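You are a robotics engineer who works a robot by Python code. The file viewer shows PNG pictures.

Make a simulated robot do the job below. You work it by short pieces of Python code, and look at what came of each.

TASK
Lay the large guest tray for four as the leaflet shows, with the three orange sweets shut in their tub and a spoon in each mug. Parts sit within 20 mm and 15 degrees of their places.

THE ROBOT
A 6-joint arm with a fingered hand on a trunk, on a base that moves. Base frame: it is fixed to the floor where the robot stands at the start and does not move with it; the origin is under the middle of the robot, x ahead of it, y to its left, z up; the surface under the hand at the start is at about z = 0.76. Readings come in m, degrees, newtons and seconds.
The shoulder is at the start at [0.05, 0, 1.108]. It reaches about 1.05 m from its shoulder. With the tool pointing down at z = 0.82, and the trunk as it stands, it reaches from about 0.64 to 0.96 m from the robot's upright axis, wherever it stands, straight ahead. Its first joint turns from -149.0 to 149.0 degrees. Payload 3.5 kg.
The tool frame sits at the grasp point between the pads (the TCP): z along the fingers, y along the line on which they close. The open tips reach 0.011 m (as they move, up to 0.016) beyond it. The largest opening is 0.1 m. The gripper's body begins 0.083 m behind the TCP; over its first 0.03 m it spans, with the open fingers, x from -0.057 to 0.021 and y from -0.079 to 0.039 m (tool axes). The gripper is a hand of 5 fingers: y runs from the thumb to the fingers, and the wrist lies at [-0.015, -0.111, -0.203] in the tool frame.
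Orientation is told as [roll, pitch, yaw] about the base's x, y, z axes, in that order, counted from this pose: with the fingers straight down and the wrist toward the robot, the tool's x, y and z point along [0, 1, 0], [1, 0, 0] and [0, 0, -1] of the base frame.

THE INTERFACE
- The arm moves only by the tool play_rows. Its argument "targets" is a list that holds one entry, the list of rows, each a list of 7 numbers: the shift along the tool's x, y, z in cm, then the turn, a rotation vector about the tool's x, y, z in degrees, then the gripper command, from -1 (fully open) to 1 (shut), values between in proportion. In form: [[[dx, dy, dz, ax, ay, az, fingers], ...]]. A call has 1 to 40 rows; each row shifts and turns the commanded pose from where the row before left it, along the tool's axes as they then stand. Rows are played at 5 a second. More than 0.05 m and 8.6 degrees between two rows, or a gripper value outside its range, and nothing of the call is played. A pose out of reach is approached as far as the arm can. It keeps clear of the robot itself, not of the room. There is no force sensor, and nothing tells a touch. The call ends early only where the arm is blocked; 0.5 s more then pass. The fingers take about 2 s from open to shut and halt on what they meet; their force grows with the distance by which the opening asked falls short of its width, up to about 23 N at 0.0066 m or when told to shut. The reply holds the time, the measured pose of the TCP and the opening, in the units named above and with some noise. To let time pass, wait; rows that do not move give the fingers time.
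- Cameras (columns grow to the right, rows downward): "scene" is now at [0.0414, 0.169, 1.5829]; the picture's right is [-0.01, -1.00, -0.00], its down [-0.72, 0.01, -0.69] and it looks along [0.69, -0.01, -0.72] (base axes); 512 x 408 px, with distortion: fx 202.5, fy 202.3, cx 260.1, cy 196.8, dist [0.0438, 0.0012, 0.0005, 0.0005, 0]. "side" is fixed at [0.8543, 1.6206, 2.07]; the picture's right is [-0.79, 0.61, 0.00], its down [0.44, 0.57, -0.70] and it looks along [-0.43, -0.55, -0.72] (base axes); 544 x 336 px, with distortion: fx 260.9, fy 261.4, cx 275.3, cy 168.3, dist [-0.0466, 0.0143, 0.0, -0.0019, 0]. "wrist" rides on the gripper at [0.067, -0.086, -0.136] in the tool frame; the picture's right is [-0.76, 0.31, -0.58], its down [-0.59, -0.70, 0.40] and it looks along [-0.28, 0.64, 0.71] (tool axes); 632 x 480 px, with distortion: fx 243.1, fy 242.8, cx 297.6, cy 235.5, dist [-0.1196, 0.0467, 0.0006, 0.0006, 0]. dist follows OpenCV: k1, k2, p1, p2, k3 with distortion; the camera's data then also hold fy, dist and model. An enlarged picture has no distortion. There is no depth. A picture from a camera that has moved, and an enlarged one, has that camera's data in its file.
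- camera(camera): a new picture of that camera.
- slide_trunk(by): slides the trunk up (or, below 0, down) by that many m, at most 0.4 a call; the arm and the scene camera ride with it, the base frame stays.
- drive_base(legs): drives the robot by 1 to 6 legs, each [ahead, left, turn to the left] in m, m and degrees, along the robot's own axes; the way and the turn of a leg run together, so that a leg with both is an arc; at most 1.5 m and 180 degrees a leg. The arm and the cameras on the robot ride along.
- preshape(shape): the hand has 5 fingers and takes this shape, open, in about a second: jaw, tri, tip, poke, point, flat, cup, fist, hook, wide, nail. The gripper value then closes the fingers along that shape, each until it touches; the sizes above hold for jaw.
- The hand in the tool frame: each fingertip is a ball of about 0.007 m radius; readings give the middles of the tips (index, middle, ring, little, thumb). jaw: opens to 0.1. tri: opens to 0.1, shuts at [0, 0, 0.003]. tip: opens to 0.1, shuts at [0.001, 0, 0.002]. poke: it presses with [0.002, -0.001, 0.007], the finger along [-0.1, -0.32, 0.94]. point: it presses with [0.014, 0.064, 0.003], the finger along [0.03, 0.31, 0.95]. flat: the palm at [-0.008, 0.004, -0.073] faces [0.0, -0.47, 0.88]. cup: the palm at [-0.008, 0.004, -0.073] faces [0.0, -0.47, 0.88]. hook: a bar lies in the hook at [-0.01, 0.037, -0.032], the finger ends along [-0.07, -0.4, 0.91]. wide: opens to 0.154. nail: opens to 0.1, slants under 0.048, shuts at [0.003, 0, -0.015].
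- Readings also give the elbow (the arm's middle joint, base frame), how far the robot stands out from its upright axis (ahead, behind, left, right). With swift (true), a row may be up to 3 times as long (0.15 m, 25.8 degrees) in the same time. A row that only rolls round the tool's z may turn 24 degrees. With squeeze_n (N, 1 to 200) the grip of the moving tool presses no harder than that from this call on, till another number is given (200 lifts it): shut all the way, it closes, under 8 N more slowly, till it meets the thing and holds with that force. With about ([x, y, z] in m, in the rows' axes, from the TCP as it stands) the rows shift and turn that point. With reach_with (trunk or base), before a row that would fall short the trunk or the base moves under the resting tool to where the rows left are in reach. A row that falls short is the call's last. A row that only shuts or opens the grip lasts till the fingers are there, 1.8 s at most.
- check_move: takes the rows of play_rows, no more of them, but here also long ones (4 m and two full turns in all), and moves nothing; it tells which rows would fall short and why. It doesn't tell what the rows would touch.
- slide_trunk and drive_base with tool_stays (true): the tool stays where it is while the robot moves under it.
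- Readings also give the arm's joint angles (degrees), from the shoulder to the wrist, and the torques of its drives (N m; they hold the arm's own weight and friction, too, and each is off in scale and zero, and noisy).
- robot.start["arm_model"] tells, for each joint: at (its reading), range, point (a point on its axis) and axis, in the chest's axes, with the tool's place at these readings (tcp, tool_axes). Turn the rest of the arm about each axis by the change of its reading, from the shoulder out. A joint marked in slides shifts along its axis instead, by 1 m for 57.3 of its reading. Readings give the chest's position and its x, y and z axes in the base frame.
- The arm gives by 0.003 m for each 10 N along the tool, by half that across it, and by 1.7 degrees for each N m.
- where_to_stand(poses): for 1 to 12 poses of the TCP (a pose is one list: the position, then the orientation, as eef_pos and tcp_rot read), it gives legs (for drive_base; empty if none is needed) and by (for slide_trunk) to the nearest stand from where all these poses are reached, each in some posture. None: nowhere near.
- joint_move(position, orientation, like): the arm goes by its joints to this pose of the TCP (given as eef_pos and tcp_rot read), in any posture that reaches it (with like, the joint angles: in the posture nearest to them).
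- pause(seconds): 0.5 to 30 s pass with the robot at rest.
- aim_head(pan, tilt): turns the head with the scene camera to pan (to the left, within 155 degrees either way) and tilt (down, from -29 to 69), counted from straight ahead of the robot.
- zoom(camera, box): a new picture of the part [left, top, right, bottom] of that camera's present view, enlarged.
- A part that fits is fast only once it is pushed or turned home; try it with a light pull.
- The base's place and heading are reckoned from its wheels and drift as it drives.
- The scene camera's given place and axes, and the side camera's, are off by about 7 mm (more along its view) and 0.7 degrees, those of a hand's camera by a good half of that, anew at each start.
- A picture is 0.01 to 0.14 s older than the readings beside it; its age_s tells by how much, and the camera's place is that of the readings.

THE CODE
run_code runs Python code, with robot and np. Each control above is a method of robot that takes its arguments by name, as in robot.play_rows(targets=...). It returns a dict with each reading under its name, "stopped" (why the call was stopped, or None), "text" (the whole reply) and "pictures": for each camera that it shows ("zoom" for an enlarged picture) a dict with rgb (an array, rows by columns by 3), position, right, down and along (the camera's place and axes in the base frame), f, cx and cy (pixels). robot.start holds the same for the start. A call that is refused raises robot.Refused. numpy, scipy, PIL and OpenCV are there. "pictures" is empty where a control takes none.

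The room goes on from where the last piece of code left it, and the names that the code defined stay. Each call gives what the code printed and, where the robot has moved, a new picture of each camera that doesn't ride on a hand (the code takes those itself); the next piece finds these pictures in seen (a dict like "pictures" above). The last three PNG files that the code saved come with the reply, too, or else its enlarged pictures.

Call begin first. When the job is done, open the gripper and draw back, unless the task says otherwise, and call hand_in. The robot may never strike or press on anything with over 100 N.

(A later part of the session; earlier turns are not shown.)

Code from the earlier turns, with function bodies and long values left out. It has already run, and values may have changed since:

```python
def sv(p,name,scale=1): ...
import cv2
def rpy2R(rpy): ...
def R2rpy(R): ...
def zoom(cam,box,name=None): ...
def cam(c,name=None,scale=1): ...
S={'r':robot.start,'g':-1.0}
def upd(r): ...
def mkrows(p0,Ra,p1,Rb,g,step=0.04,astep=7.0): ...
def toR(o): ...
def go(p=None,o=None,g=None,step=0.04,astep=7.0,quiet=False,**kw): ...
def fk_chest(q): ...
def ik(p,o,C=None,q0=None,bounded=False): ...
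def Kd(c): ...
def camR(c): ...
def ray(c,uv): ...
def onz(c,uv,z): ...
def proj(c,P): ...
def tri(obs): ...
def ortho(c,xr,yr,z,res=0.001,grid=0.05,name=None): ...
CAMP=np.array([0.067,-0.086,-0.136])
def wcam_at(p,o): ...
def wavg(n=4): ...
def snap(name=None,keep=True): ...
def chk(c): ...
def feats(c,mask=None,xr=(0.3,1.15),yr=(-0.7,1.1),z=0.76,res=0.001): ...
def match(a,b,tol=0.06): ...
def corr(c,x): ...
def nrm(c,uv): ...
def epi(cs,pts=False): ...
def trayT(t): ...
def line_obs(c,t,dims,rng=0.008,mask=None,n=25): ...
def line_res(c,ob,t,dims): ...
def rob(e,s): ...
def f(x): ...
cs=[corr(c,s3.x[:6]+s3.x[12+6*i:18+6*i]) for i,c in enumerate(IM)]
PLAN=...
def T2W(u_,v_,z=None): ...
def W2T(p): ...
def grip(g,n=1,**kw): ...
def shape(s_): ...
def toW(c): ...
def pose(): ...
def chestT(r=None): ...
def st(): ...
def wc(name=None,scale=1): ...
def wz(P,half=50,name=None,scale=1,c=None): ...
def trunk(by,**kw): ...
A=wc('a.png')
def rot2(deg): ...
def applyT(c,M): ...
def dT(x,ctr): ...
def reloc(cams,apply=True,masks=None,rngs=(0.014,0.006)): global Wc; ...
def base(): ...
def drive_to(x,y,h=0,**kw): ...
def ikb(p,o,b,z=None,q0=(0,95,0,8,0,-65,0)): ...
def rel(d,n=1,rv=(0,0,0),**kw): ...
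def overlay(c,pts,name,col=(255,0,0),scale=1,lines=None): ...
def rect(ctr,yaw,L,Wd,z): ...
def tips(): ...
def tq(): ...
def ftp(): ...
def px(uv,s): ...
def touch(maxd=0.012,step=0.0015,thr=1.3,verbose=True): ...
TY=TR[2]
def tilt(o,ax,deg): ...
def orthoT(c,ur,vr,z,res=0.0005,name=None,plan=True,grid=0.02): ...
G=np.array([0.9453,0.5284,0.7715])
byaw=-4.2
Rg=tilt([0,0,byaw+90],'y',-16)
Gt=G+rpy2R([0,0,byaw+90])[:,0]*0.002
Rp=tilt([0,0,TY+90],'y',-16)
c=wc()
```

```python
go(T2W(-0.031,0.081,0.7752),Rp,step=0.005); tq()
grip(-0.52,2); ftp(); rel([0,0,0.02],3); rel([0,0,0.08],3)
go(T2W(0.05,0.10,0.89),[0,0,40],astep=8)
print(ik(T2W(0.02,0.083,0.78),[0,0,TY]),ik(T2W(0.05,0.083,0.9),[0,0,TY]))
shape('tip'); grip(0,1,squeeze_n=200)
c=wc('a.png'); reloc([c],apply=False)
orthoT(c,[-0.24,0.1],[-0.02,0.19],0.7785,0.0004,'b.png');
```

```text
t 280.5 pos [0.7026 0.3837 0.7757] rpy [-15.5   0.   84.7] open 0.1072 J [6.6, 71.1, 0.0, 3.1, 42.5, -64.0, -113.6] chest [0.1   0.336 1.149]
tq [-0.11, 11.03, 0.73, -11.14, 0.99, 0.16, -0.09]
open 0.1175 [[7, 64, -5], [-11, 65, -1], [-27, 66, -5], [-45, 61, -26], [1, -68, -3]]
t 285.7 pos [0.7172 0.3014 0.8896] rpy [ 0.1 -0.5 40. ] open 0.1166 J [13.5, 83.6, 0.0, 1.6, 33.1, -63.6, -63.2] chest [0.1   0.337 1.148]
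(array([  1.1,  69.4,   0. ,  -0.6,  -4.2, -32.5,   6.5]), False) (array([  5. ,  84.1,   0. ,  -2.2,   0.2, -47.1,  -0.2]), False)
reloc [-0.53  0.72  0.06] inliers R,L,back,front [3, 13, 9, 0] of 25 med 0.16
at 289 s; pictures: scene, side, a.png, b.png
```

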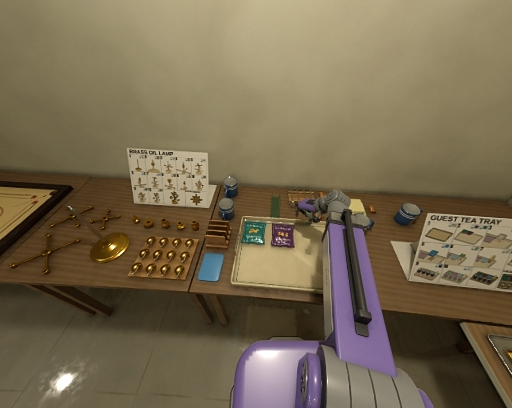

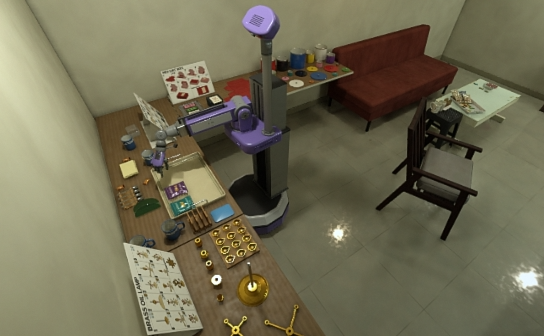

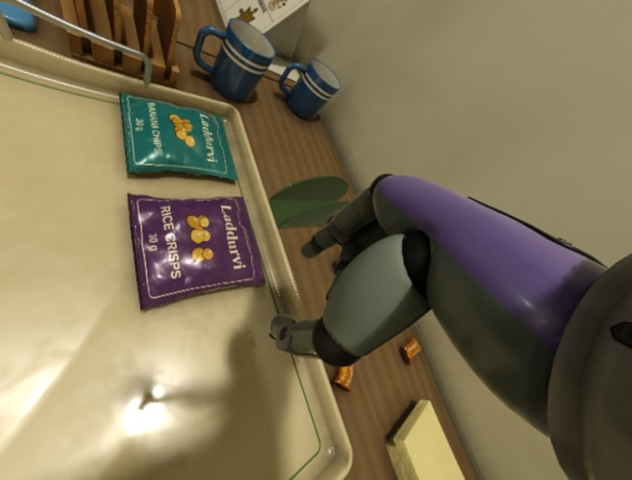

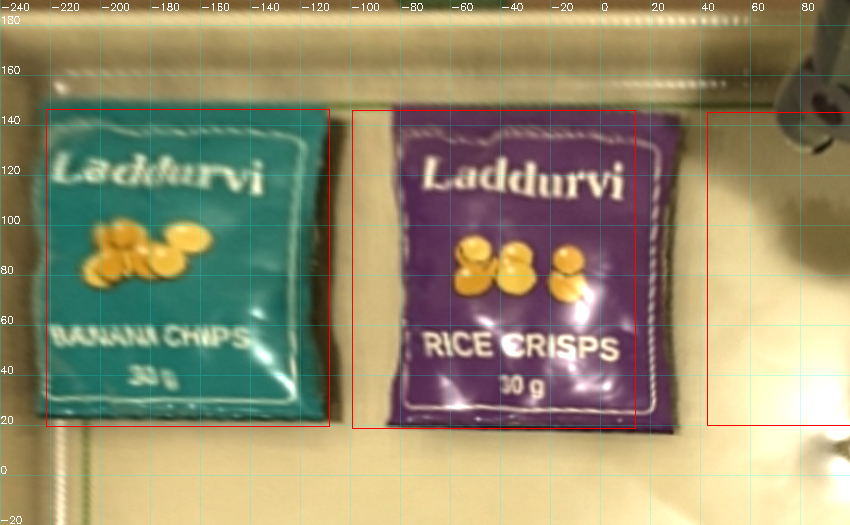

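```python
go(T2W(0.06,0.10,0.93),[0,0,40]); drive_to(0.03,0.30); c=wc(); reloc([c])
go(T2W(0.055,0.083,0.88),[0,0,TY]); c=wc(); reloc([c])
go(T2W(0.052,0.083,0.81),[0,0,TY]); go(T2W(0.052,0.083,0.780),[0,0,TY],step=0.01)
go(T2W(0.0215,0.083,0.780),[0,0,TY],step=0.005); tq()
go(T2W(0.035,0.083,0.79),[0,0,TY],step=0.01); go(T2W(0.04,0.083,0.92),[0,0,TY])
c=wc(); orthoT(c,[-0.24,0.1],[-0.02,0.19],0.7785,0.0004,'b.png');
sv(np.hstack([ortho(cc,[0.55,1.05],[-0.6,-0.05],0.76,res=0.001,grid=0.05) for cc in (cs[3],cs[4])]),'c.png')
```

```text
t 289.8 pos [0.7147 0.2906 0.9289] rpy [-0.1  0.5 40.1] open 0.0558 J [14.4, 88.4, 0.0, 1.5, 31.4, -68.4, -61.1] chest [0.1   0.338 1.148]
base [0.035 0.297] [0.0346, 0.3004, -0.3]
reloc [-1.57  1.02  0.04] inliers R,L,back,front [0, 22, 14, 0] of 45 med 0.11
t 293.3 pos [0.6982 0.2984 0.8794] rpy [ 0.3 -0.2 -5. ] open 0.0558 J [0.7, 82.5, 0.0, 1.5, -3.1, -45.3, 5.7] chest [0.033 0.3   1.148]
reloc [2.78 0.52 0.1 ] inliers R,L,back,front [13, 0, 16, 0] of 29 med 0.12
t 294.3 pos [0.6964 0.3027 0.8109] rpy [-0.3  0.4 -4.9] open 0.0558 J [0.1, 75.0, 0.0, 2.1, -4.8, -38.5, 7.4] chest [0.036 0.299 1.148]
t 295.4 pos [0.6984 0.3007 0.7786] rpy [ 0.4 -0.1 -5.3] open 0.0558 J [0.4, 71.6, 0.0, 2.7, -4.8, -34.6, 8.1] chest [0.036 0.299 1.148]
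t 297.3 pos [0.7019 0.3314 0.7804] rpy [-0.4 -0.2 -4.9] open 0.0407 J [-3.4, 71.8, 0.0, 2.9, -9.1, -35.3, 13.8] chest [0.036 0.299 1.148]
tq [0.19, 10.54, 0.42, -11.12, -0.05, 1.27, -0.1]
t 298.3 pos [0.6983 0.3178 0.7895] rpy [ 0.1 -0.  -4.9] open 0.0494 J [-1.6, 72.8, 0.0, 2.5, -6.4, -36.1, 10.5] chest [0.036 0.299 1.148]
t 299.5 pos [0.7022 0.3137 0.92  ] rpy [ 0.1 -0.1 -4.9] open 0.0494 J [-1.1, 87.2, 0.0, 1.3, -4.5, -50.3, 7.7] chest [0.035 0.299 1.148]
at 300 s; pictures: scene, side, b.png, c.png
```

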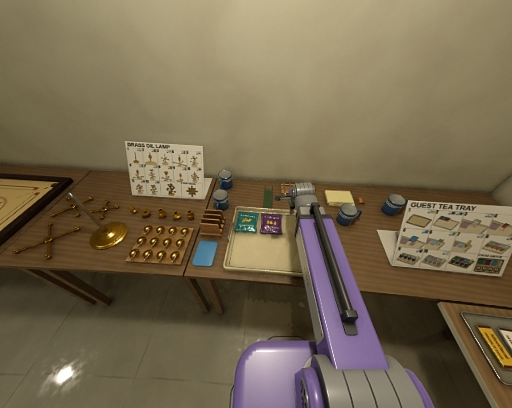

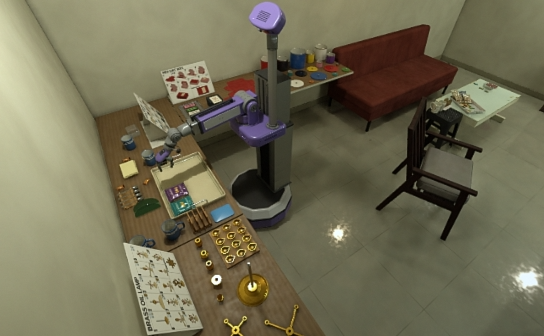

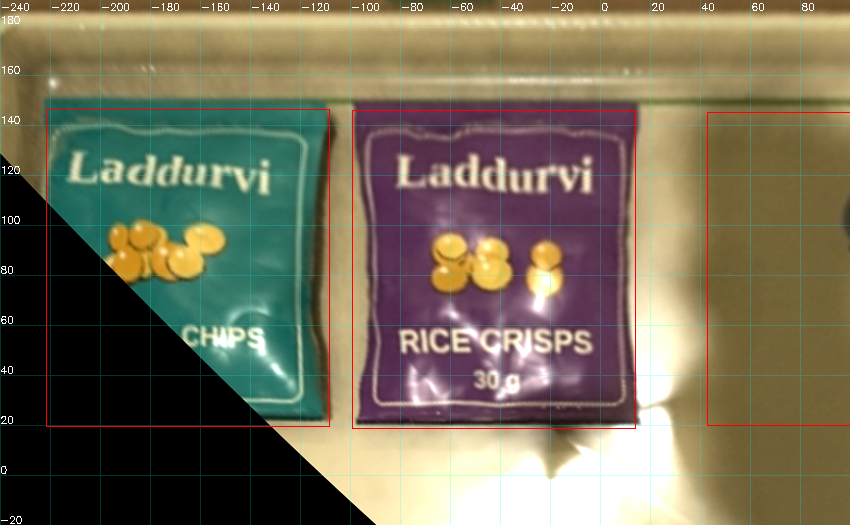

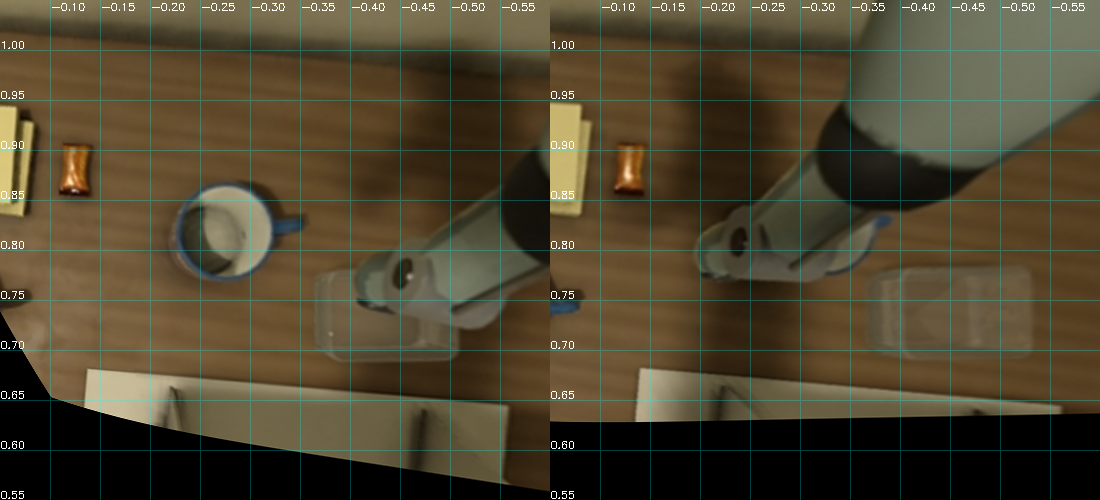

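```python
shape('jaw')
go([0.72,0.2,1.10],[0,0,-10]); trunk(0.06); 
go([0.74,-0.02,1.16],[0,10,-45]); L1=wc('a.png')
go([0.80,-0.05,1.14],[0,0,-80]); L2=wc('b.png')
sd=zoom('side',[130,0,330,230],'c.png')
print(S['r']['text'])
```

```text
t 302.1 pos [0.7196 0.1991 1.1013] rpy [  0.1   0.2 -10.1] open 0.0987 J [10.2, 106.4, 0.0, 4.2, 0.2, -69.7, -0.1] chest [0.036 0.299 1.148]
t 303.4 pos [0.7192 0.1998 1.1611] rpy [  0.    0.2 -10.2] open 0.0987 J [10.2, 106.4, 0.0, 4.2, 0.0, -69.7, 0.0] chest [0.036 0.299 1.208]
t 305.7 pos [ 0.7403 -0.0201  1.1587] rpy [ -0.2  10.  -45.2] open 0.0987 J [24.9, 104.7, 0.0, 11.1, -9.3, -79.2, 19.7] chest [0.036 0.298 1.208]
t 307.5 pos [ 0.8006 -0.0502  1.1414] rpy [  0.    0.2 -79.9] open 0.0987 J [19.5, 100.8, 0.0, 14.6, -31.8, -81.9, 59.6] chest [0.037 0.298 1.208]
time: 307.5
eef_pos: [0.7978, -0.0495, 1.1414]
tcp_rot: [0.0, 0.2, -80.1]
opening: 0.0987
shape: jaw
fingertips: [[0.006, 0.0555, -0.0002], [-0.0106, 0.0573, 0.0034], [-0.0281, 0.0576, 0.0001], [-0.0427, 0.0542, -0.0212], [0.0004, -0.0581, 0.0023]]
joint angles: [19.5, 100.8, 0.0, 14.6, -31.8, -81.9, 59.6]
joint torques: [-0.06, 14.62, 0.6, 5.96, -0.69, 0.8, -0.07]
elbow: [0.671, 0.0897, 1.3265]
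joints allow a turn about the tool's z of: [40.0, -110.0]
trunk travel left (down, up): [-0.704, 0.006]
robot x, y, heading: [0.0345, 0.3003, -0.3]
stands out: [0.832, 0.35, 0.31, 0.421]
chest position: [0.035, 0.302, 1.2078]
chest axes: [[1.0, -0.0039, -0.001], [0.0039, 1.0, 0.0], [0.001, 0.0, 1.0]]
head pan, tilt: [-0.6, 46.4]
at 307 s; pictures: scene, side, a.png, b.png, c.png
```

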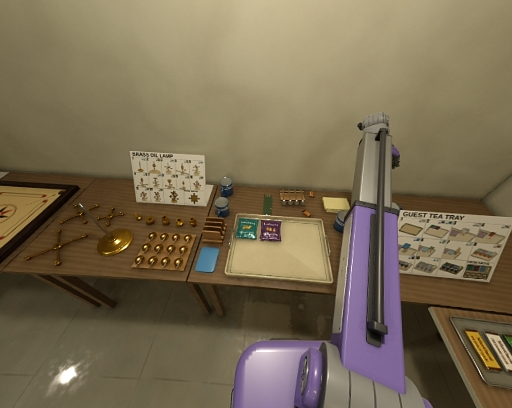

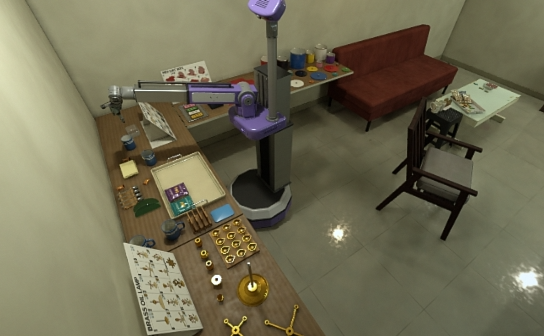

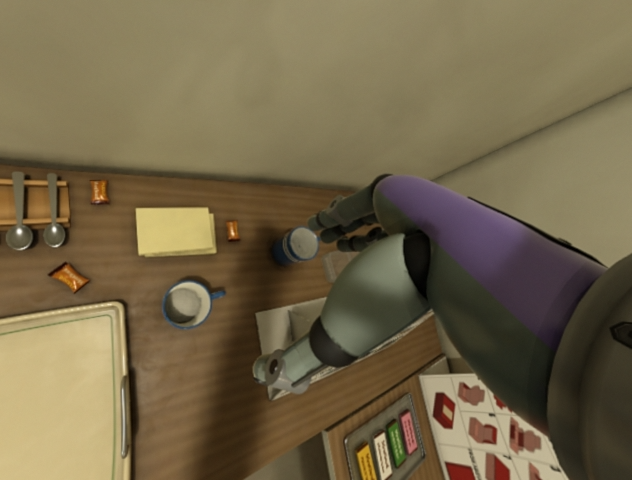

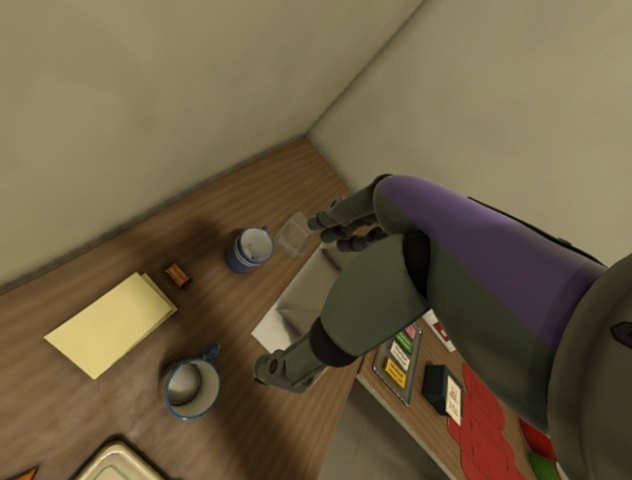

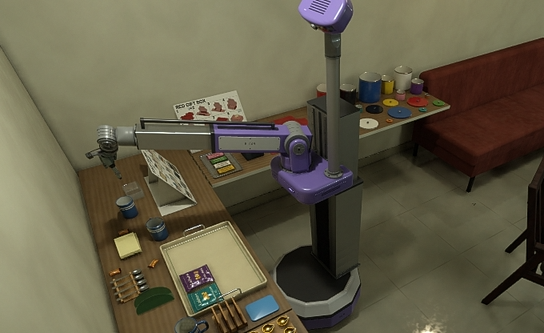

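```python
print('TR',tri([(cs[0],[403,376]),(cs[1],[301,177]),(cs[2],[344,55])]))
sv(np.hstack([cv2.resize(A['rgb'][80:200,380:500],None,fx=5,fy=5,interpolation=cv2.INTER_CUBIC),cv2.resize(cs[0]['rgb'][120:240,90:210],None,fx=5,fy=5,interpolation=cv2.INTER_CUBIC)]),'a.png')
sd=zoom('side',[95,60,215,135]); 
def armpts(q=None,C=None):
    q=S['r']['joint angles'] if q is None else q; C=chestT() if C is None else C
    T=C@fk_chest(q); Wp=T[:3,3]+T[:3,:3]@np.array([-0.015,-0.111,-0.203]); Sh=(C@np.array([0.0495,0,0.0003,1]))[:3]
    return Sh,Wp,T
Sh,Wp,T=armpts(); d=(Wp-Sh)/np.linalg.norm(Wp-Sh); sdv=np.cross(d,[0,0,1]); sdv/=np.linalg.norm(sdv); up=np.cross(sdv,d)
print(Sh,Wp,np.linalg.norm(Wp-Sh))
def sq(s_,h): return [Wp-d*s_+a*h*sdv+b*h*up for a,b in[(1,1),(1,-1),(-1,-1),(-1,1)]]
overlay(sd,[Wp,T[:3,3]],'b.png',scale=2,lines=[sq(0.1,0.04),sq(0.25,0.04),sq(0.4,0.05)])
sc=toW(zoom('scene',[320,100,440,260])); overlay(sc,[Wp],'c.png',scale=2,lines=[sq(0.1,0.04),sq(0.25,0.04),sq(0.4,0.05)]);
```

```text
TR (array([ 0.6041, -0.5538,  1.0257]), [0.0001, 0.0002, 0.0])
[0.086  0.2985 1.2081] [0.7666 0.0572 1.3455] 0.7350578232580649
at 307 s; pictures: a.png, b.png, c.png
```

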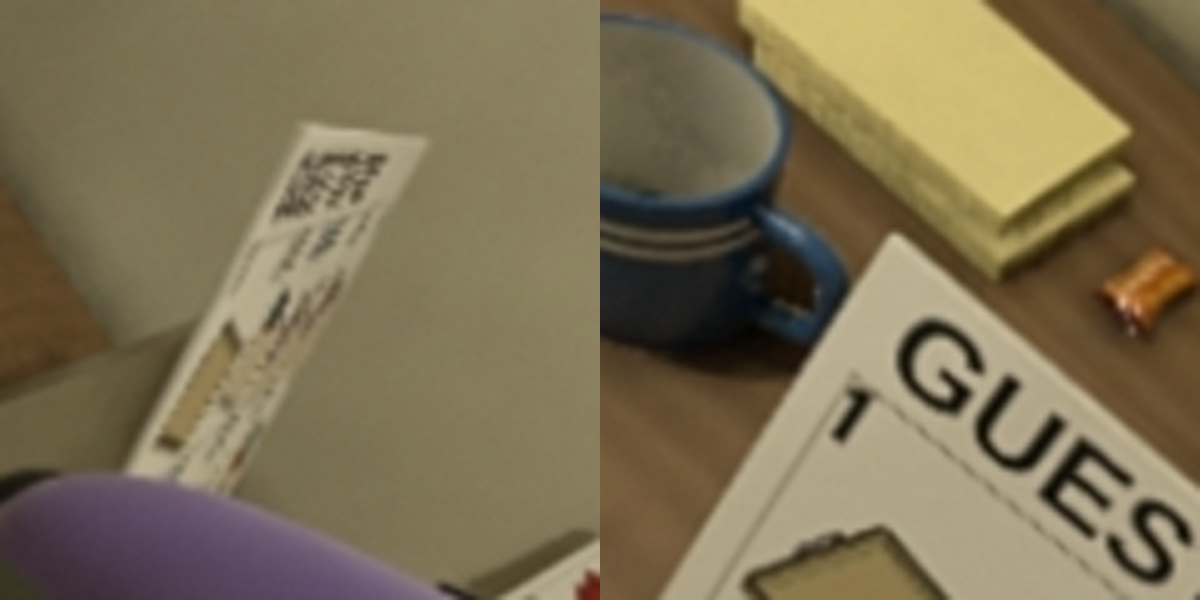

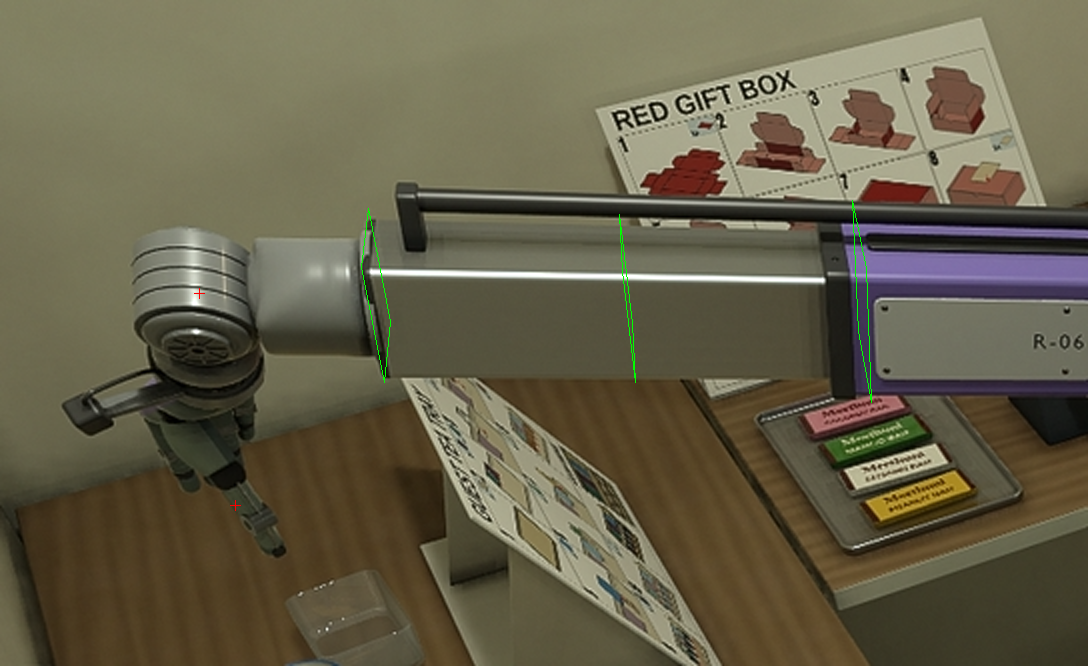

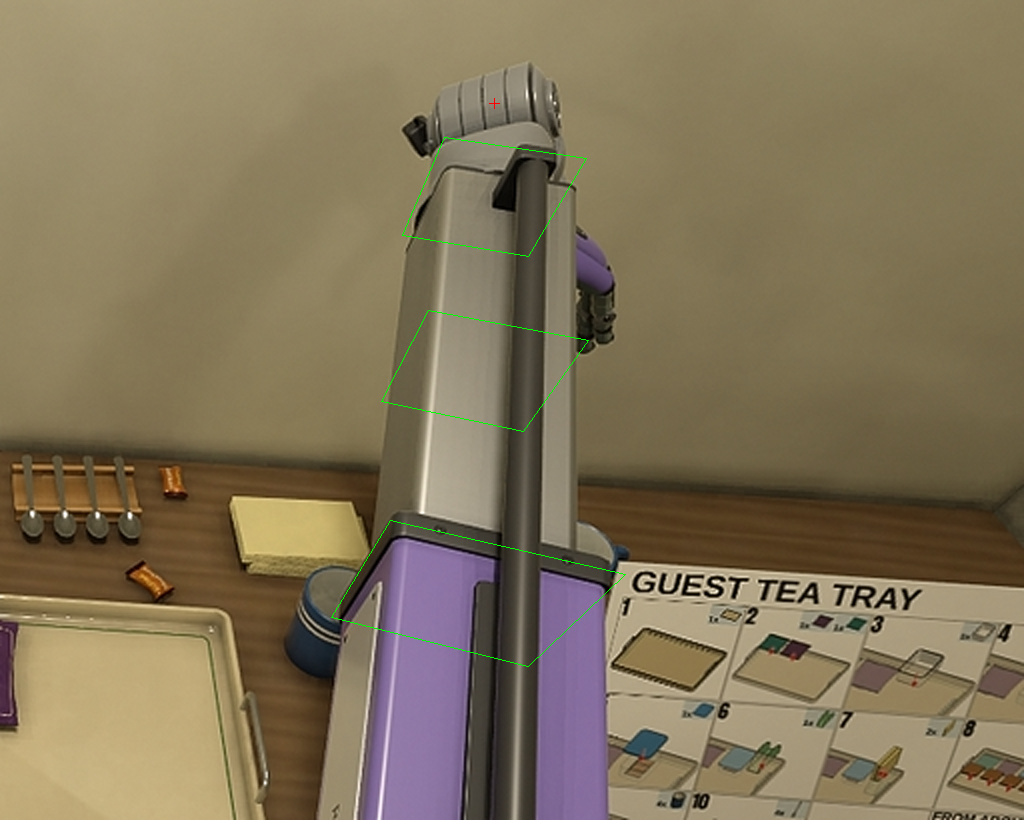

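```python
print('TL',tri([(A,[440.5,104.5]),(cs[0],[149,166.5])])); print('TR',tri([(A,[465,107]),(cs[0],[403,376]),(cs[2],[344,55])]))
print('BR',tri([(cs[0],[268,454]),(cs[1],[214,314]),(cs[2],[216,264])]))
sd=zoom('side',[205,60,325,235])
Bm=base()
def bx(x0,x1,y0,y1,z): return [(Bm@np.array([a,b,z,1]))[:3] for a,b in[(x0,y0),(x1,y0),(x1,y1),(x0,y1)]]
circ=lambda r,z:[(Bm@np.array([r*np.cos(a),r*np.sin(a),z,1]))[:3] for a in np.linspace(0,6.28,30)]
overlay(sd,[],'a.png',scale=2.5,lines=[bx(-0.27,-0.08,-0.1,0.1,0.25),bx(-0.27,-0.08,-0.1,0.1,0.76),bx(-0.25,0.17,-0.15,0.2,1.06),circ(0.31,0.1),circ(0.28,0.25)]);
zoom('scene',[150,270,450,408],'b.png');
```

```text
TL (array([ 0.64  , -0.1373,  1.0266]), [0.0014, 0.0014])
TR (array([ 0.6026, -0.5529,  1.0264]), [0.0009, 0.001, 0.0005])
BR (array([ 0.4552, -0.5424,  0.7646]), [0.001, 0.0011, 0.0011])
at 307 s; pictures: a.png, b.png
```

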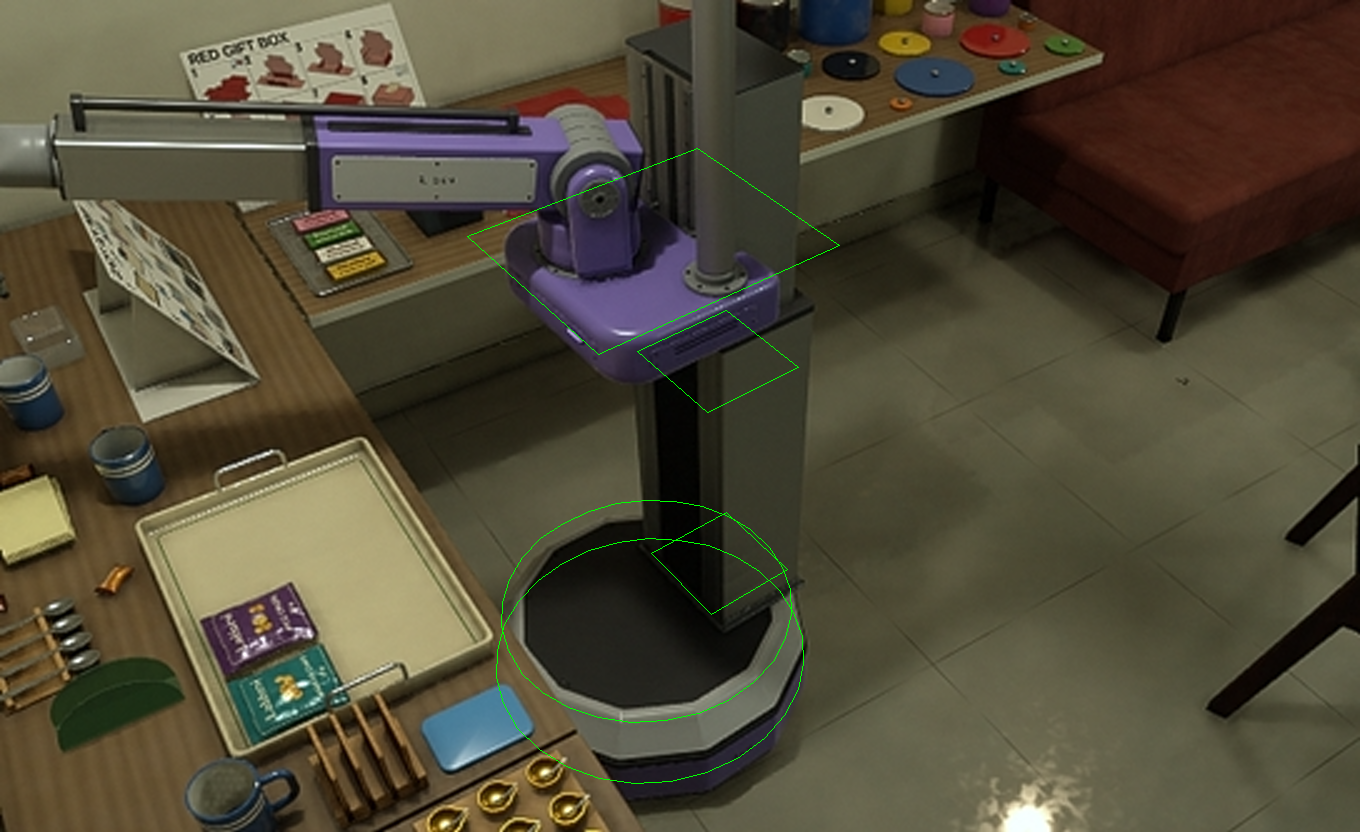

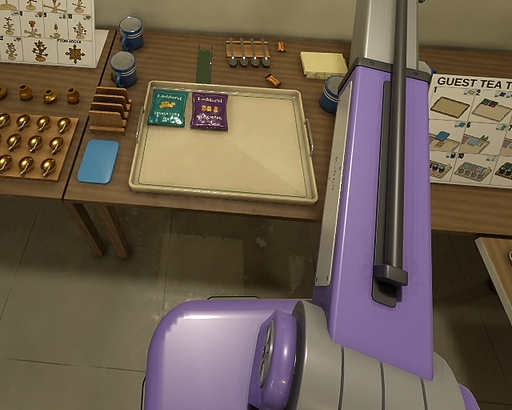

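```python
LTL=np.array([0.640,-0.1373,1.0266]); LTR=np.array([0.603,-0.553,1.0264]); LBR=np.array([0.4552,-0.5424,0.7646]); LBL=LBR+LTL-LTR
LEAF=np.array([LTL+(LTR-LTL)*a+(LBL-LTL)*b for a in np.linspace(0,1,43) for b in np.linspace(0,1,16)])
def boxdist(P,o,ax,lo,hi):
    L=(P-o)@ax; d=np.maximum(np.maximum(lo-L,L-hi),0); dd=np.linalg.norm(d,axis=1)
    ins=np.min(np.minimum(L-lo,hi-L),1); return np.where(dd>0,dd,-ins).min()
def armclear(q,C,P):
    Sh,Wp,T=armpts(q,C); L=np.linalg.norm(Wp-Sh); d=(Wp-Sh)/L; sdv=np.cross(d,[0,0,1]); sdv/=np.linalg.norm(sdv); up=np.cross(sdv,d); ax=np.array([d,sdv,up]).T
    a=boxdist(P,Sh,ax,np.array([0,-.052,-.052]),np.array([0.355,.052,.07])); b=boxdist(P,Sh,ax,np.array([0.3,-.042,-.042]),np.array([L+0.04,.042,.06]))
    h=boxdist(P,T[:3,3],T[:3,:3],np.array([-.06,-.08,-.13]),np.array([.025,.07,.011]))
    h2=boxdist(P,T[:3,3],T[:3,:3],np.array([-.06,-.15,-.24]),np.array([.09,-.02,-.11]))
    return np.round([a,b,h,h2],3)
def Cb(b,z=1.212):
    C=rot2(b[2] if len(b)>2 else 0); C[:2,3]=b[:2]; C[2,3]=z; return C
tubP=np.array([0.735,-0.425,0.785])
for b in[(0.2,0.1),(0.3,0.1),(0.38,0.1),(0.3,0.2),(0.38,0.2),(0.40,0.28)]:
    for o in[tilt([0,0,180],'y',0),tilt([0,0,180],'y',15),tilt([0,0,180],'y',25),tilt([0,0,180],'x',-12),rpy2R([0,0,-90])]:
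        q,ok=ik(tubP,o,Cb(b),[45,75,0,10,-30,-90,120])
        print(b,R2rpy(o).round(),q,ok,armclear(q,Cb(b),LEAF))
```

```text
(0.2, 0.1) [  0.   0. 180.] [  40.5   74.     0.    19.3  -23.6 -102.7  140.2] False [ 0.13  -0.008  0.095  0.135]
(0.2, 0.1) [ 15.   0. 180.] [ 37.5  72.6   0.   17.7 -32.2 -96.  150.9] True [ 0.132 -0.015  0.099  0.133]
(0.2, 0.1) [ 25.   0. 180.] [ 35.5  71.2   0.   16.9 -38.7 -92.6 158.8] True [ 0.132 -0.023  0.098  0.134]
(0.2, 0.1) [  0. -12. 180.] [  38.7   72.8    0.    21.4  -30.5 -111.7  140. ] False [ 0.131 -0.015  0.114  0.182]
(0.2, 0.1) [  0.   0. -90.] [ 41.3  70.3   0.   10.6 -36.2 -50.   67.4] True [ 0.129 -0.038  0.102  0.047]
(0.3, 0.1) [  0.   0. 180.] [ 45.8  72.5   0.   15.3 -25.9 -99.2 136.2] True [0.058 0.002 0.095 0.135]
(0.3, 0.1) [ 15.   0. 180.] [ 42.7  70.8   0.   13.5 -34.1 -91.8 147.8] True [ 0.06  -0.003  0.098  0.132]
(0.3, 0.1) [ 25.   0. 180.] [ 40.6  69.1   0.   12.6 -40.4 -87.9 156.4] True [ 0.061 -0.01   0.097  0.133]
(0.3, 0.1) [  0. -12. 180.] [  43.6   71.2    0.    17.3  -33.1 -107.8  136.8] True [ 0.059 -0.002  0.113  0.182]
(0.3, 0.1) [  0.   0. -90.] [ 48.2  68.    0.    6.8 -35.  -44.4  62.2] True [ 0.058 -0.031  0.101  0.047]
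(0.38, 0.1) [  0.   0. 180.] [ 50.8  71.2   0.   12.4 -28.  -95.9 132.5] True [0.022 0.013 0.094 0.135]
(0.38, 0.1) [ 15.   0. 180.] [ 47.7  69.2   0.   10.4 -35.8 -87.8 144.8] True [0.012 0.007 0.097 0.131]
(0.38, 0.1) [ 25.   0. 180.] [ 45.6  67.2   0.    9.5 -42.1 -83.5 154.1] True [ 0.009 -0.001  0.097  0.133]
(0.38, 0.1) [  0. -12. 180.] [  48.2   69.8    0.    14.3  -35.5 -104.2  133.8] True [0.015 0.009 0.114 0.182]
(0.38, 0.1) [  0.   0. -90.] [ 54.9  66.    0.    4.2 -33.1 -39.3  56.1] True [ 0.008 -0.025  0.102  0.048]
(0.3, 0.2) [  0.   0. 180.] [ 50.9  74.1   0.   19.4 -28.2 -98.4 131.1] False [0.124 0.001 0.094 0.135]
(0.3, 0.2) [ 15.   0. 180.] [ 48.3  72.5   0.   17.4 -36.  -90.2 142.4] True [ 0.124 -0.006  0.098  0.133]
(0.3, 0.2) [ 25.   0. 180.] [ 46.6  70.9   0.   16.3 -42.2 -85.6 150.9] True [ 0.125 -0.014  0.097  0.133]
(0.3, 0.2) [  0. -12. 180.] [  48.7   72.7    0.    21.2  -36.2 -106.4  131.6] False [ 0.124 -0.005  0.113  0.182]
(0.3, 0.2) [  0.   0. -90.] [ 54.2  70.5   0.   11.  -30.8 -43.4  53.4] True [ 0.125 -0.032  0.102  0.048]
(0.38, 0.2) [  0.   0. 180.] [ 55.7  73.1   0.   16.7 -30.  -95.3 127.5] True [0.08  0.011 0.094 0.134]
(0.38, 0.2) [ 15.   0. 180.] [ 53.3  71.3   0.   14.6 -37.4 -86.4 139.3] True [0.08  0.005 0.097 0.131]
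(0.38, 0.2) [ 25.   0. 180.] [ 51.6  69.6   0.   13.5 -43.6 -81.4 148.4] True [0.08  0.003 0.097 0.133]
(0.38, 0.2) [  0. -12. 180.] [  53.2   71.7    0.    18.5  -38.3 -102.9  128.8] True [0.079 0.007 0.114 0.183]
(0.38, 0.2) [  0.   0. -90.] [ 60.5  69.2   0.    8.7 -27.9 -39.3  46.5] True [ 0.082 -0.025  0.102  0.048]
(0.4, 0.28) [  0.   0. 180.] [ 60.1  74.2   0.   19.9 -31.6 -94.1 123.2] False [0.135 0.012 0.095 0.135]
(0.4, 0.28) [ 15.   0. 180.] [ 58.1  72.6   0.   17.6 -38.6 -84.6 134.9] True [0.135 0.017 0.098 0.132]
(0.4, 0.28) [ 25.   0. 180.] [ 56.8  70.9   0.   16.4 -44.5 -79.  143.9] True [0.135 0.027 0.097 0.133]
(0.4, 0.28) [  0. -12. 180.] [  57.7   72.8    0.    21.5  -40.6 -101.1  124.6] False [0.134 0.02  0.114 0.183]
(0.4, 0.28) [  0.   0. -90.] [ 65.5  71.    0.   12.  -23.4 -39.   38.6] True [ 0.139 -0.024  0.102  0.047]
at 307 s; pictures: none, as the robot has not moved
```

```python
MUG4=np.array([[0.80+r*np.cos(a),-0.26+r*np.sin(a),z] for r in(0.042,) for a in np.linspace(0,6.28,24) for z in(0.80,0.85)]+[[0.805,-0.335,0.835]])
res=[]
for bx_ in(0.40,0.43,0.45):
  for by_ in(0.16,0.20,0.24,0.28,0.32):
    for ty in(10,20,30):
      for tx in(0,-8):
        o=tilt(tilt([0,0,180],'y',ty),'x',tx)
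        q,ok=ik(tubP+[0,0.005,0],o,Cb((bx_,by_)),[55,72,0,15,-35,-85,135])
        if ok and q[3]<18.2: res.append((armclear(q,Cb((bx_,by_)),LEAF).min(),bx_,by_,ty,tx,q.tolist(),armclear(q,Cb((bx_,by_)),MUG4).min()))
for r_ in sorted(res,reverse=True)[:12]: print(r_)
print([r_ for r_ in sorted(res,reverse=True) if r_[1]==0.43][:3])
go([0.84,-0.20,1.16],[0,0,-60]); T1=wz([0.735,-0.425,0.78],45,'a.png')
```

```text
(np.float64(0.069), 0.45, 0.32, 30, -8, [59.5, 69.6, 0.0, 17.5, -53.1, -80.6, 147.9], np.float64(-0.011))
(np.float64(0.063), 0.43, 0.32, 30, -8, [58.2, 69.8, 0.0, 18.1, -52.7, -81.8, 148.4], np.float64(-0.011))
(np.float64(0.061), 0.45, 0.28, 30, -8, [57.8, 68.6, 0.0, 15.7, -52.8, -81.3, 149.6], np.float64(-0.012))
(np.float64(0.057), 0.45, 0.32, 30, 0, [61.0, 70.1, 0.0, 16.1, -48.8, -73.2, 145.5], np.float64(-0.01))
(np.float64(0.054), 0.43, 0.28, 30, -8, [56.5, 68.9, 0.0, 16.3, -52.3, -82.5, 150.1], np.float64(-0.011))
(np.float64(0.052), 0.45, 0.28, 20, -8, [59.0, 70.4, 0.0, 16.7, -47.1, -85.7, 139.7], np.float64(0.003))
(np.float64(0.052), 0.45, 0.24, 30, -8, [56.0, 67.7, 0.0, 13.9, -52.3, -82.1, 151.4], np.float64(-0.011))
(np.float64(0.051), 0.43, 0.32, 30, 0, [59.6, 70.3, 0.0, 16.6, -48.5, -74.3, 146.2], np.float64(-0.01))
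(np.float64(0.049), 0.45, 0.28, 30, 0, [59.4, 69.1, 0.0, 14.2, -48.7, -73.7, 147.3], np.float64(-0.01))
(np.float64(0.047), 0.45, 0.32, 20, 0, [62.2, 71.9, 0.0, 17.2, -42.3, -78.8, 135.8], np.float64(0.002))
(np.float64(0.046), 0.43, 0.24, 30, -8, [54.6, 68.0, 0.0, 14.5, -51.9, -83.3, 151.9], np.float64(-0.012))
(np.float64(0.045), 0.43, 0.28, 20, -8, [57.7, 70.7, 0.0, 17.2, -46.7, -86.8, 140.4], np.float64(0.003))
[(np.float64(0.063), 0.43, 0.32, 30, -8, [58.2, 69.8, 0.0, 18.1, -52.7, -81.8, 148.4], np.float64(-0.011)), (np.float64(0.054), 0.43, 0.28, 30, -8, [56.5, 68.9, 0.0, 16.3, -52.3, -82.5, 150.1], np.float64(-0.011)), (np.float64(0.051), 0.43, 0.32, 30, 0, [59.6, 70.3, 0.0, 16.6, -48.5, -74.3, 146.2], np.float64(-0.01))]
t 308.7 pos [ 0.839  -0.2007  1.1598] rpy [  0.    0.3 -60. ] open 0.0987 J [30.9, 101.1, 0.0, 19.0, -18.0, -68.8, 30.7] chest [0.036 0.297 1.207]
at 309 s; pictures: scene, side, a.png
```

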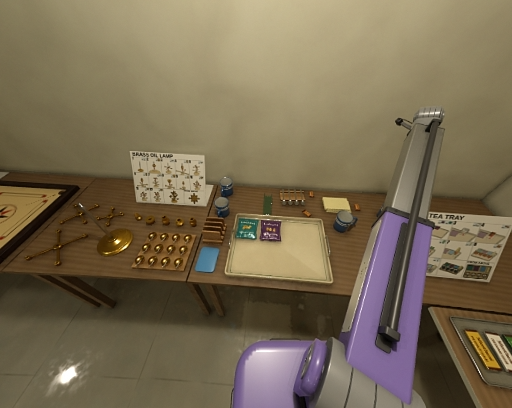

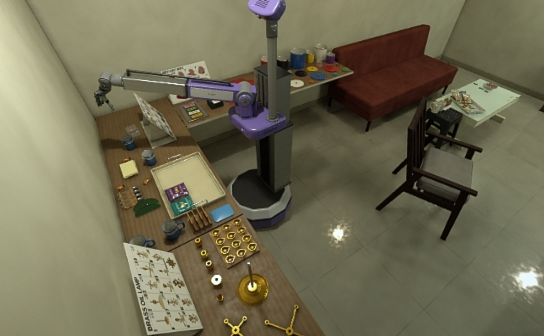

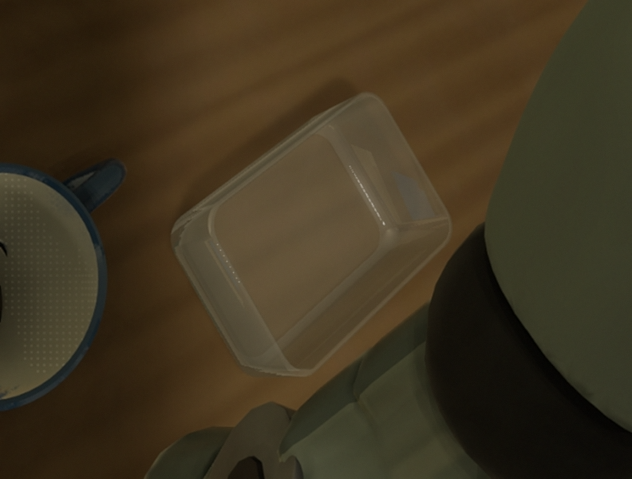

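```python
go([0.76,-0.27,1.16],[0,8,-30]); T2=wz([0.735,-0.425,0.78],55,'a.png'); T2f=wc()
rows=[]
for z_ in(0.795,0.805):
    rows.append(np.hstack([ortho(cc,[0.66,0.82],[-0.52,-0.33],z_,res=0.0004,grid=0.02) for cc in (T1,T2)]))
sv(np.clip(np.vstack(rows)*1.6,0,255).astype(np.uint8),'b.png')
```

```text
t 310.4 pos [ 0.7595 -0.2688  1.1586] rpy [ -0.3   7.3 -29.9] open 0.0987 J [42.1, 101.9, 0.0, 19.2, 6.1, -72.7, -12.6] chest [0.036 0.297 1.207]
at 310 s; pictures: scene, side, a.png, b.png
```

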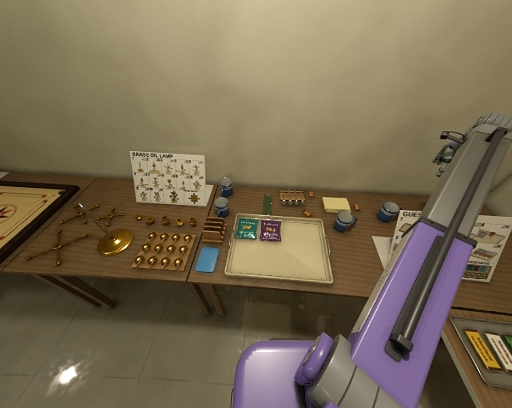

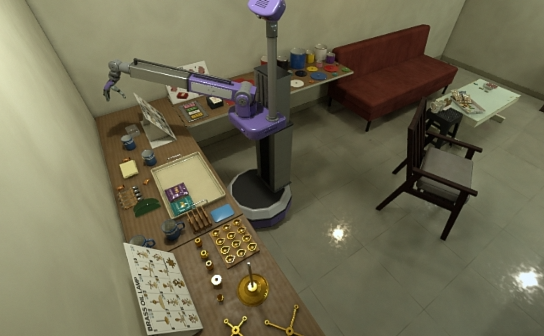

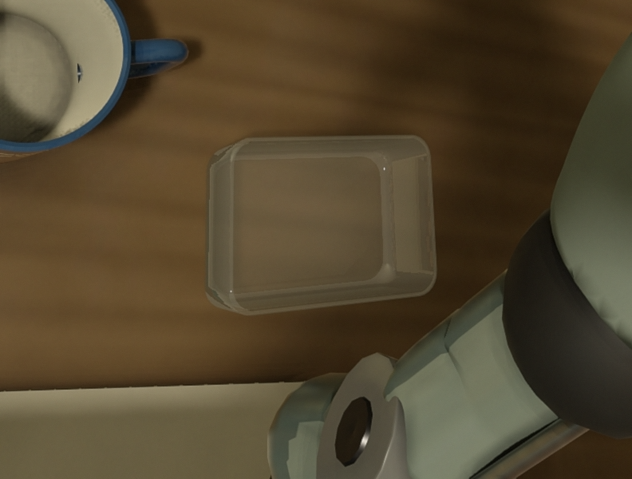

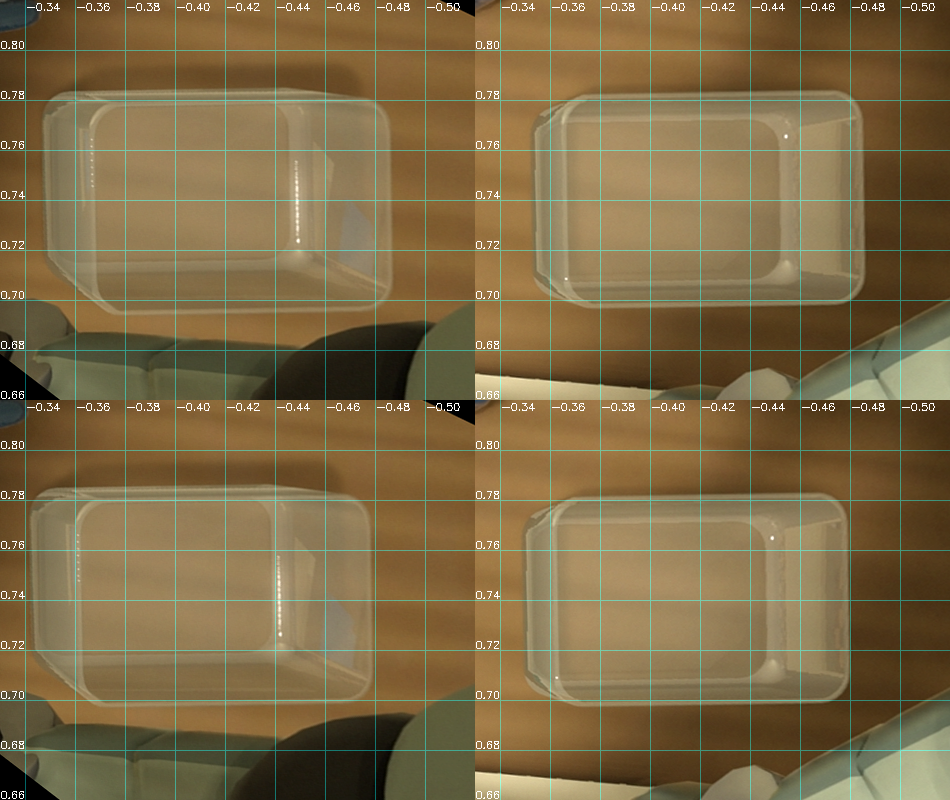

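```python
def armclear(q,C,P):
    Sh,Wp,T=armpts(q,C); L=np.linalg.norm(Wp-Sh); d=(Wp-Sh)/L; sdv=np.cross(d,[0,0,1]); sdv/=np.linalg.norm(sdv); up=np.cross(sdv,d); ax=np.array([d,sdv,up]).T
    a=boxdist(P,Sh,ax,np.array([0,-.052,-.052]),np.array([0.355,.052,.07])); b=boxdist(P,Sh,ax,np.array([0.3,-.042,-.042]),np.array([L+0.04,.042,.06]))
    o,Rm=T[:3,3],T[:3,:3]
    h=min(boxdist(P,o,Rm,np.array([-.058,-.0,-.10]),np.array([.024,.067,.011])),boxdist(P,o,Rm,np.array([-.02,-.075,-.1]),np.array([.024,0,.011])),boxdist(P,o,Rm,np.array([-.057,-.079,-.113]),np.array([.021,.039,-.083])))
    Lp=(P-o)@Rm; a0=np.array([-0.015,-0.05,-0.125]); a1=np.array([-0.015,-0.111,-0.203]); t=np.clip((Lp-a0)@(a1-a0)/np.sum((a1-a0)**2),0,1)
    h2=np.linalg.norm(Lp-a0-t[:,None]*(a1-a0),axis=1).min()-0.045
    h3=np.linalg.norm(Lp-CAMP,axis=1).min()-0.025
    return np.round([a,b,h,h2,h3],3)
tubC=np.array([0.7405,-0.420,0.79])
for ty,tx in[(10,0),(15,0),(15,-5),(20,-5)]:
    o=tilt(tilt([0,0,180.7],'y',ty),'x',tx)
    for b in[(0.44,0.26),(0.44,0.29)]:
        q,ok=ik(tubC+[0,-0.018,0],o,Cb(b),[55,72,0,15,-35,-85,135]); print(ty,tx,b,q,ok,armclear(q,Cb(b),LEAF),armclear(q,Cb(b),MUG4))
go([0.55,-0.25,1.18],[0,0,-60]); go([0.40,-0.25,1.18],[0,0,-100])
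drive_to(0.26,0.27); st()
zoom('side',[140,60,300,235],'a.png');
```

```text
10 0 (0.44, 0.26) [ 60.8  73.1   0.   16.9 -36.6 -86.  128.8] True [0.102 0.025 0.119 0.163 0.21 ] [0.318 0.117 0.042 0.057 0.153]
10 0 (0.44, 0.29) [ 61.9  73.6   0.   18.3 -36.9 -85.8 127.6] True [0.128 0.028 0.118 0.162 0.21 ] [0.339 0.116 0.041 0.056 0.152]
15 0 (0.44, 0.26) [ 60.2  72.4   0.   16.1 -39.2 -82.8 133. ] True [0.102 0.026 0.117 0.162 0.207] [0.317 0.108 0.033 0.047 0.144]
15 0 (0.44, 0.29) [ 61.3  73.    0.   17.6 -39.3 -82.5 131.8] True [0.129 0.032 0.118 0.164 0.208] [0.338 0.108 0.034 0.048 0.145]
15 -5 (0.44, 0.26) [ 59.1  71.9   0.   16.9 -42.6 -86.5 134.4] True [0.103 0.033 0.123 0.175 0.221] [0.316 0.102 0.031 0.043 0.143]
15 -5 (0.44, 0.29) [ 60.2  72.5   0.   18.3 -42.8 -86.2 133.2] True [0.129 0.04  0.123 0.175 0.222] [0.337 0.101 0.031 0.043 0.142]
20 -5 (0.44, 0.26) [ 58.5  71.2   0.   16.3 -45.2 -83.9 138.9] True [0.104 0.037 0.122 0.176 0.219] [0.315 0.093 0.024 0.034 0.135]
20 -5 (0.44, 0.29) [ 59.7  71.8   0.   17.7 -45.4 -83.5 137.7] True [0.13  0.044 0.122 0.176 0.219] [0.336 0.092 0.024 0.034 0.135]
t 312.8 pos [ 0.5528 -0.2501  1.1819] rpy [  0.    0.4 -60. ] open 0.0987 J [49.0, 106.3, 0.0, 8.8, -6.9, -70.3, 11.1] chest [0.037 0.297 1.208]
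t 314.8 pos [ 0.3998 -0.2485  1.1802] rpy [  -0.1   -0.2 -100.1] open 0.0987 J [53.7, 108.0, 0.0, 4.9, -26.2, -81.4, 44.1] chest [0.036 0.297 1.208]
base [0.262 0.269] [0.2603, 0.2712, -0.2]
t 316.8 pos [ 0.6226 -0.2776  1.18  ] rpy [   0.    -0.1 -100.5] open 0.0987 J [53.7, 108.1, 0.0, 4.9, -26.2, -81.5, 44.1] chest [0.262 0.268 1.208]
at 317 s; pictures: scene, side, a.png
```

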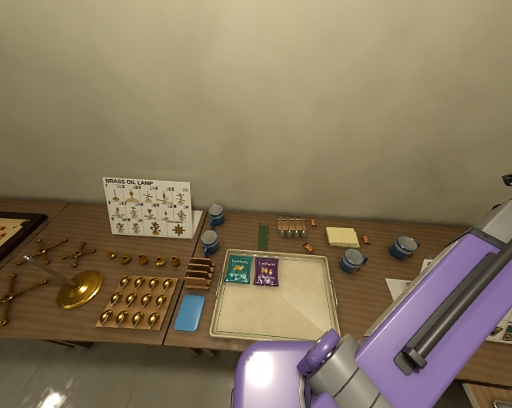

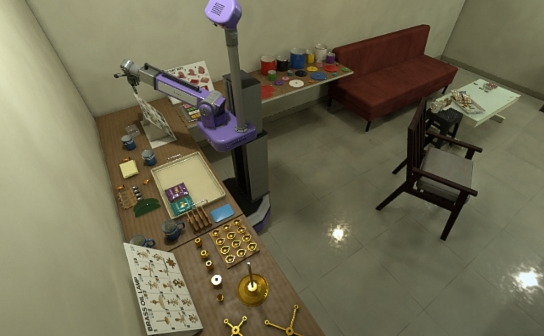

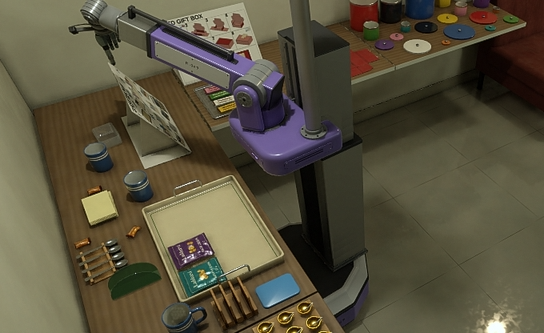

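```python
print(ik(np.array([0.78,0.0,1.12]),[0,0,-160]))
go([0.76,-0.05,1.16],[0,0,-120]); go([0.78,0.0,1.12],[0,0,-160]); K1=wc(); 
Bm=base()
overlay(K1,[],'a.png',scale=2,lines=[bx(-0.27,-0.08,-0.1,0.1,0.76),bx(-0.27,-0.08,-0.1,0.1,0.9),[[0.375+0.087*(y+0.1),y,0.76] for y in np.linspace(-0.3,0.5,12)]]); reloc([K1],apply=False)
```

```text
(array([  20.5,  100.7,    0. ,    7.9,  -29.3, -126.6,  127. ]), False)
t 319.2 pos [ 0.7602 -0.0525  1.16  ] rpy [  -0.2    0.  -119.5] open 0.0987 J [23.6, 106.2, 0.0, 4.5, -38.6, -106.4, 84.4] chest [0.262 0.27  1.207]
t 320.3 pos [ 0.769  -0.0331  1.1432] rpy [   0.5    0.1 -136.3] open 0.0987 J [21.7, 103.7, 0.0, 5.9, -37.4, -115.1, 101.6] chest [0.262 0.27  1.207]
reloc [-6.09  1.12  0.09] inliers R,L,back,front [12, 0, 6, 0] of 18 med 0.05
at 320 s; pictures: scene, side, a.png
```

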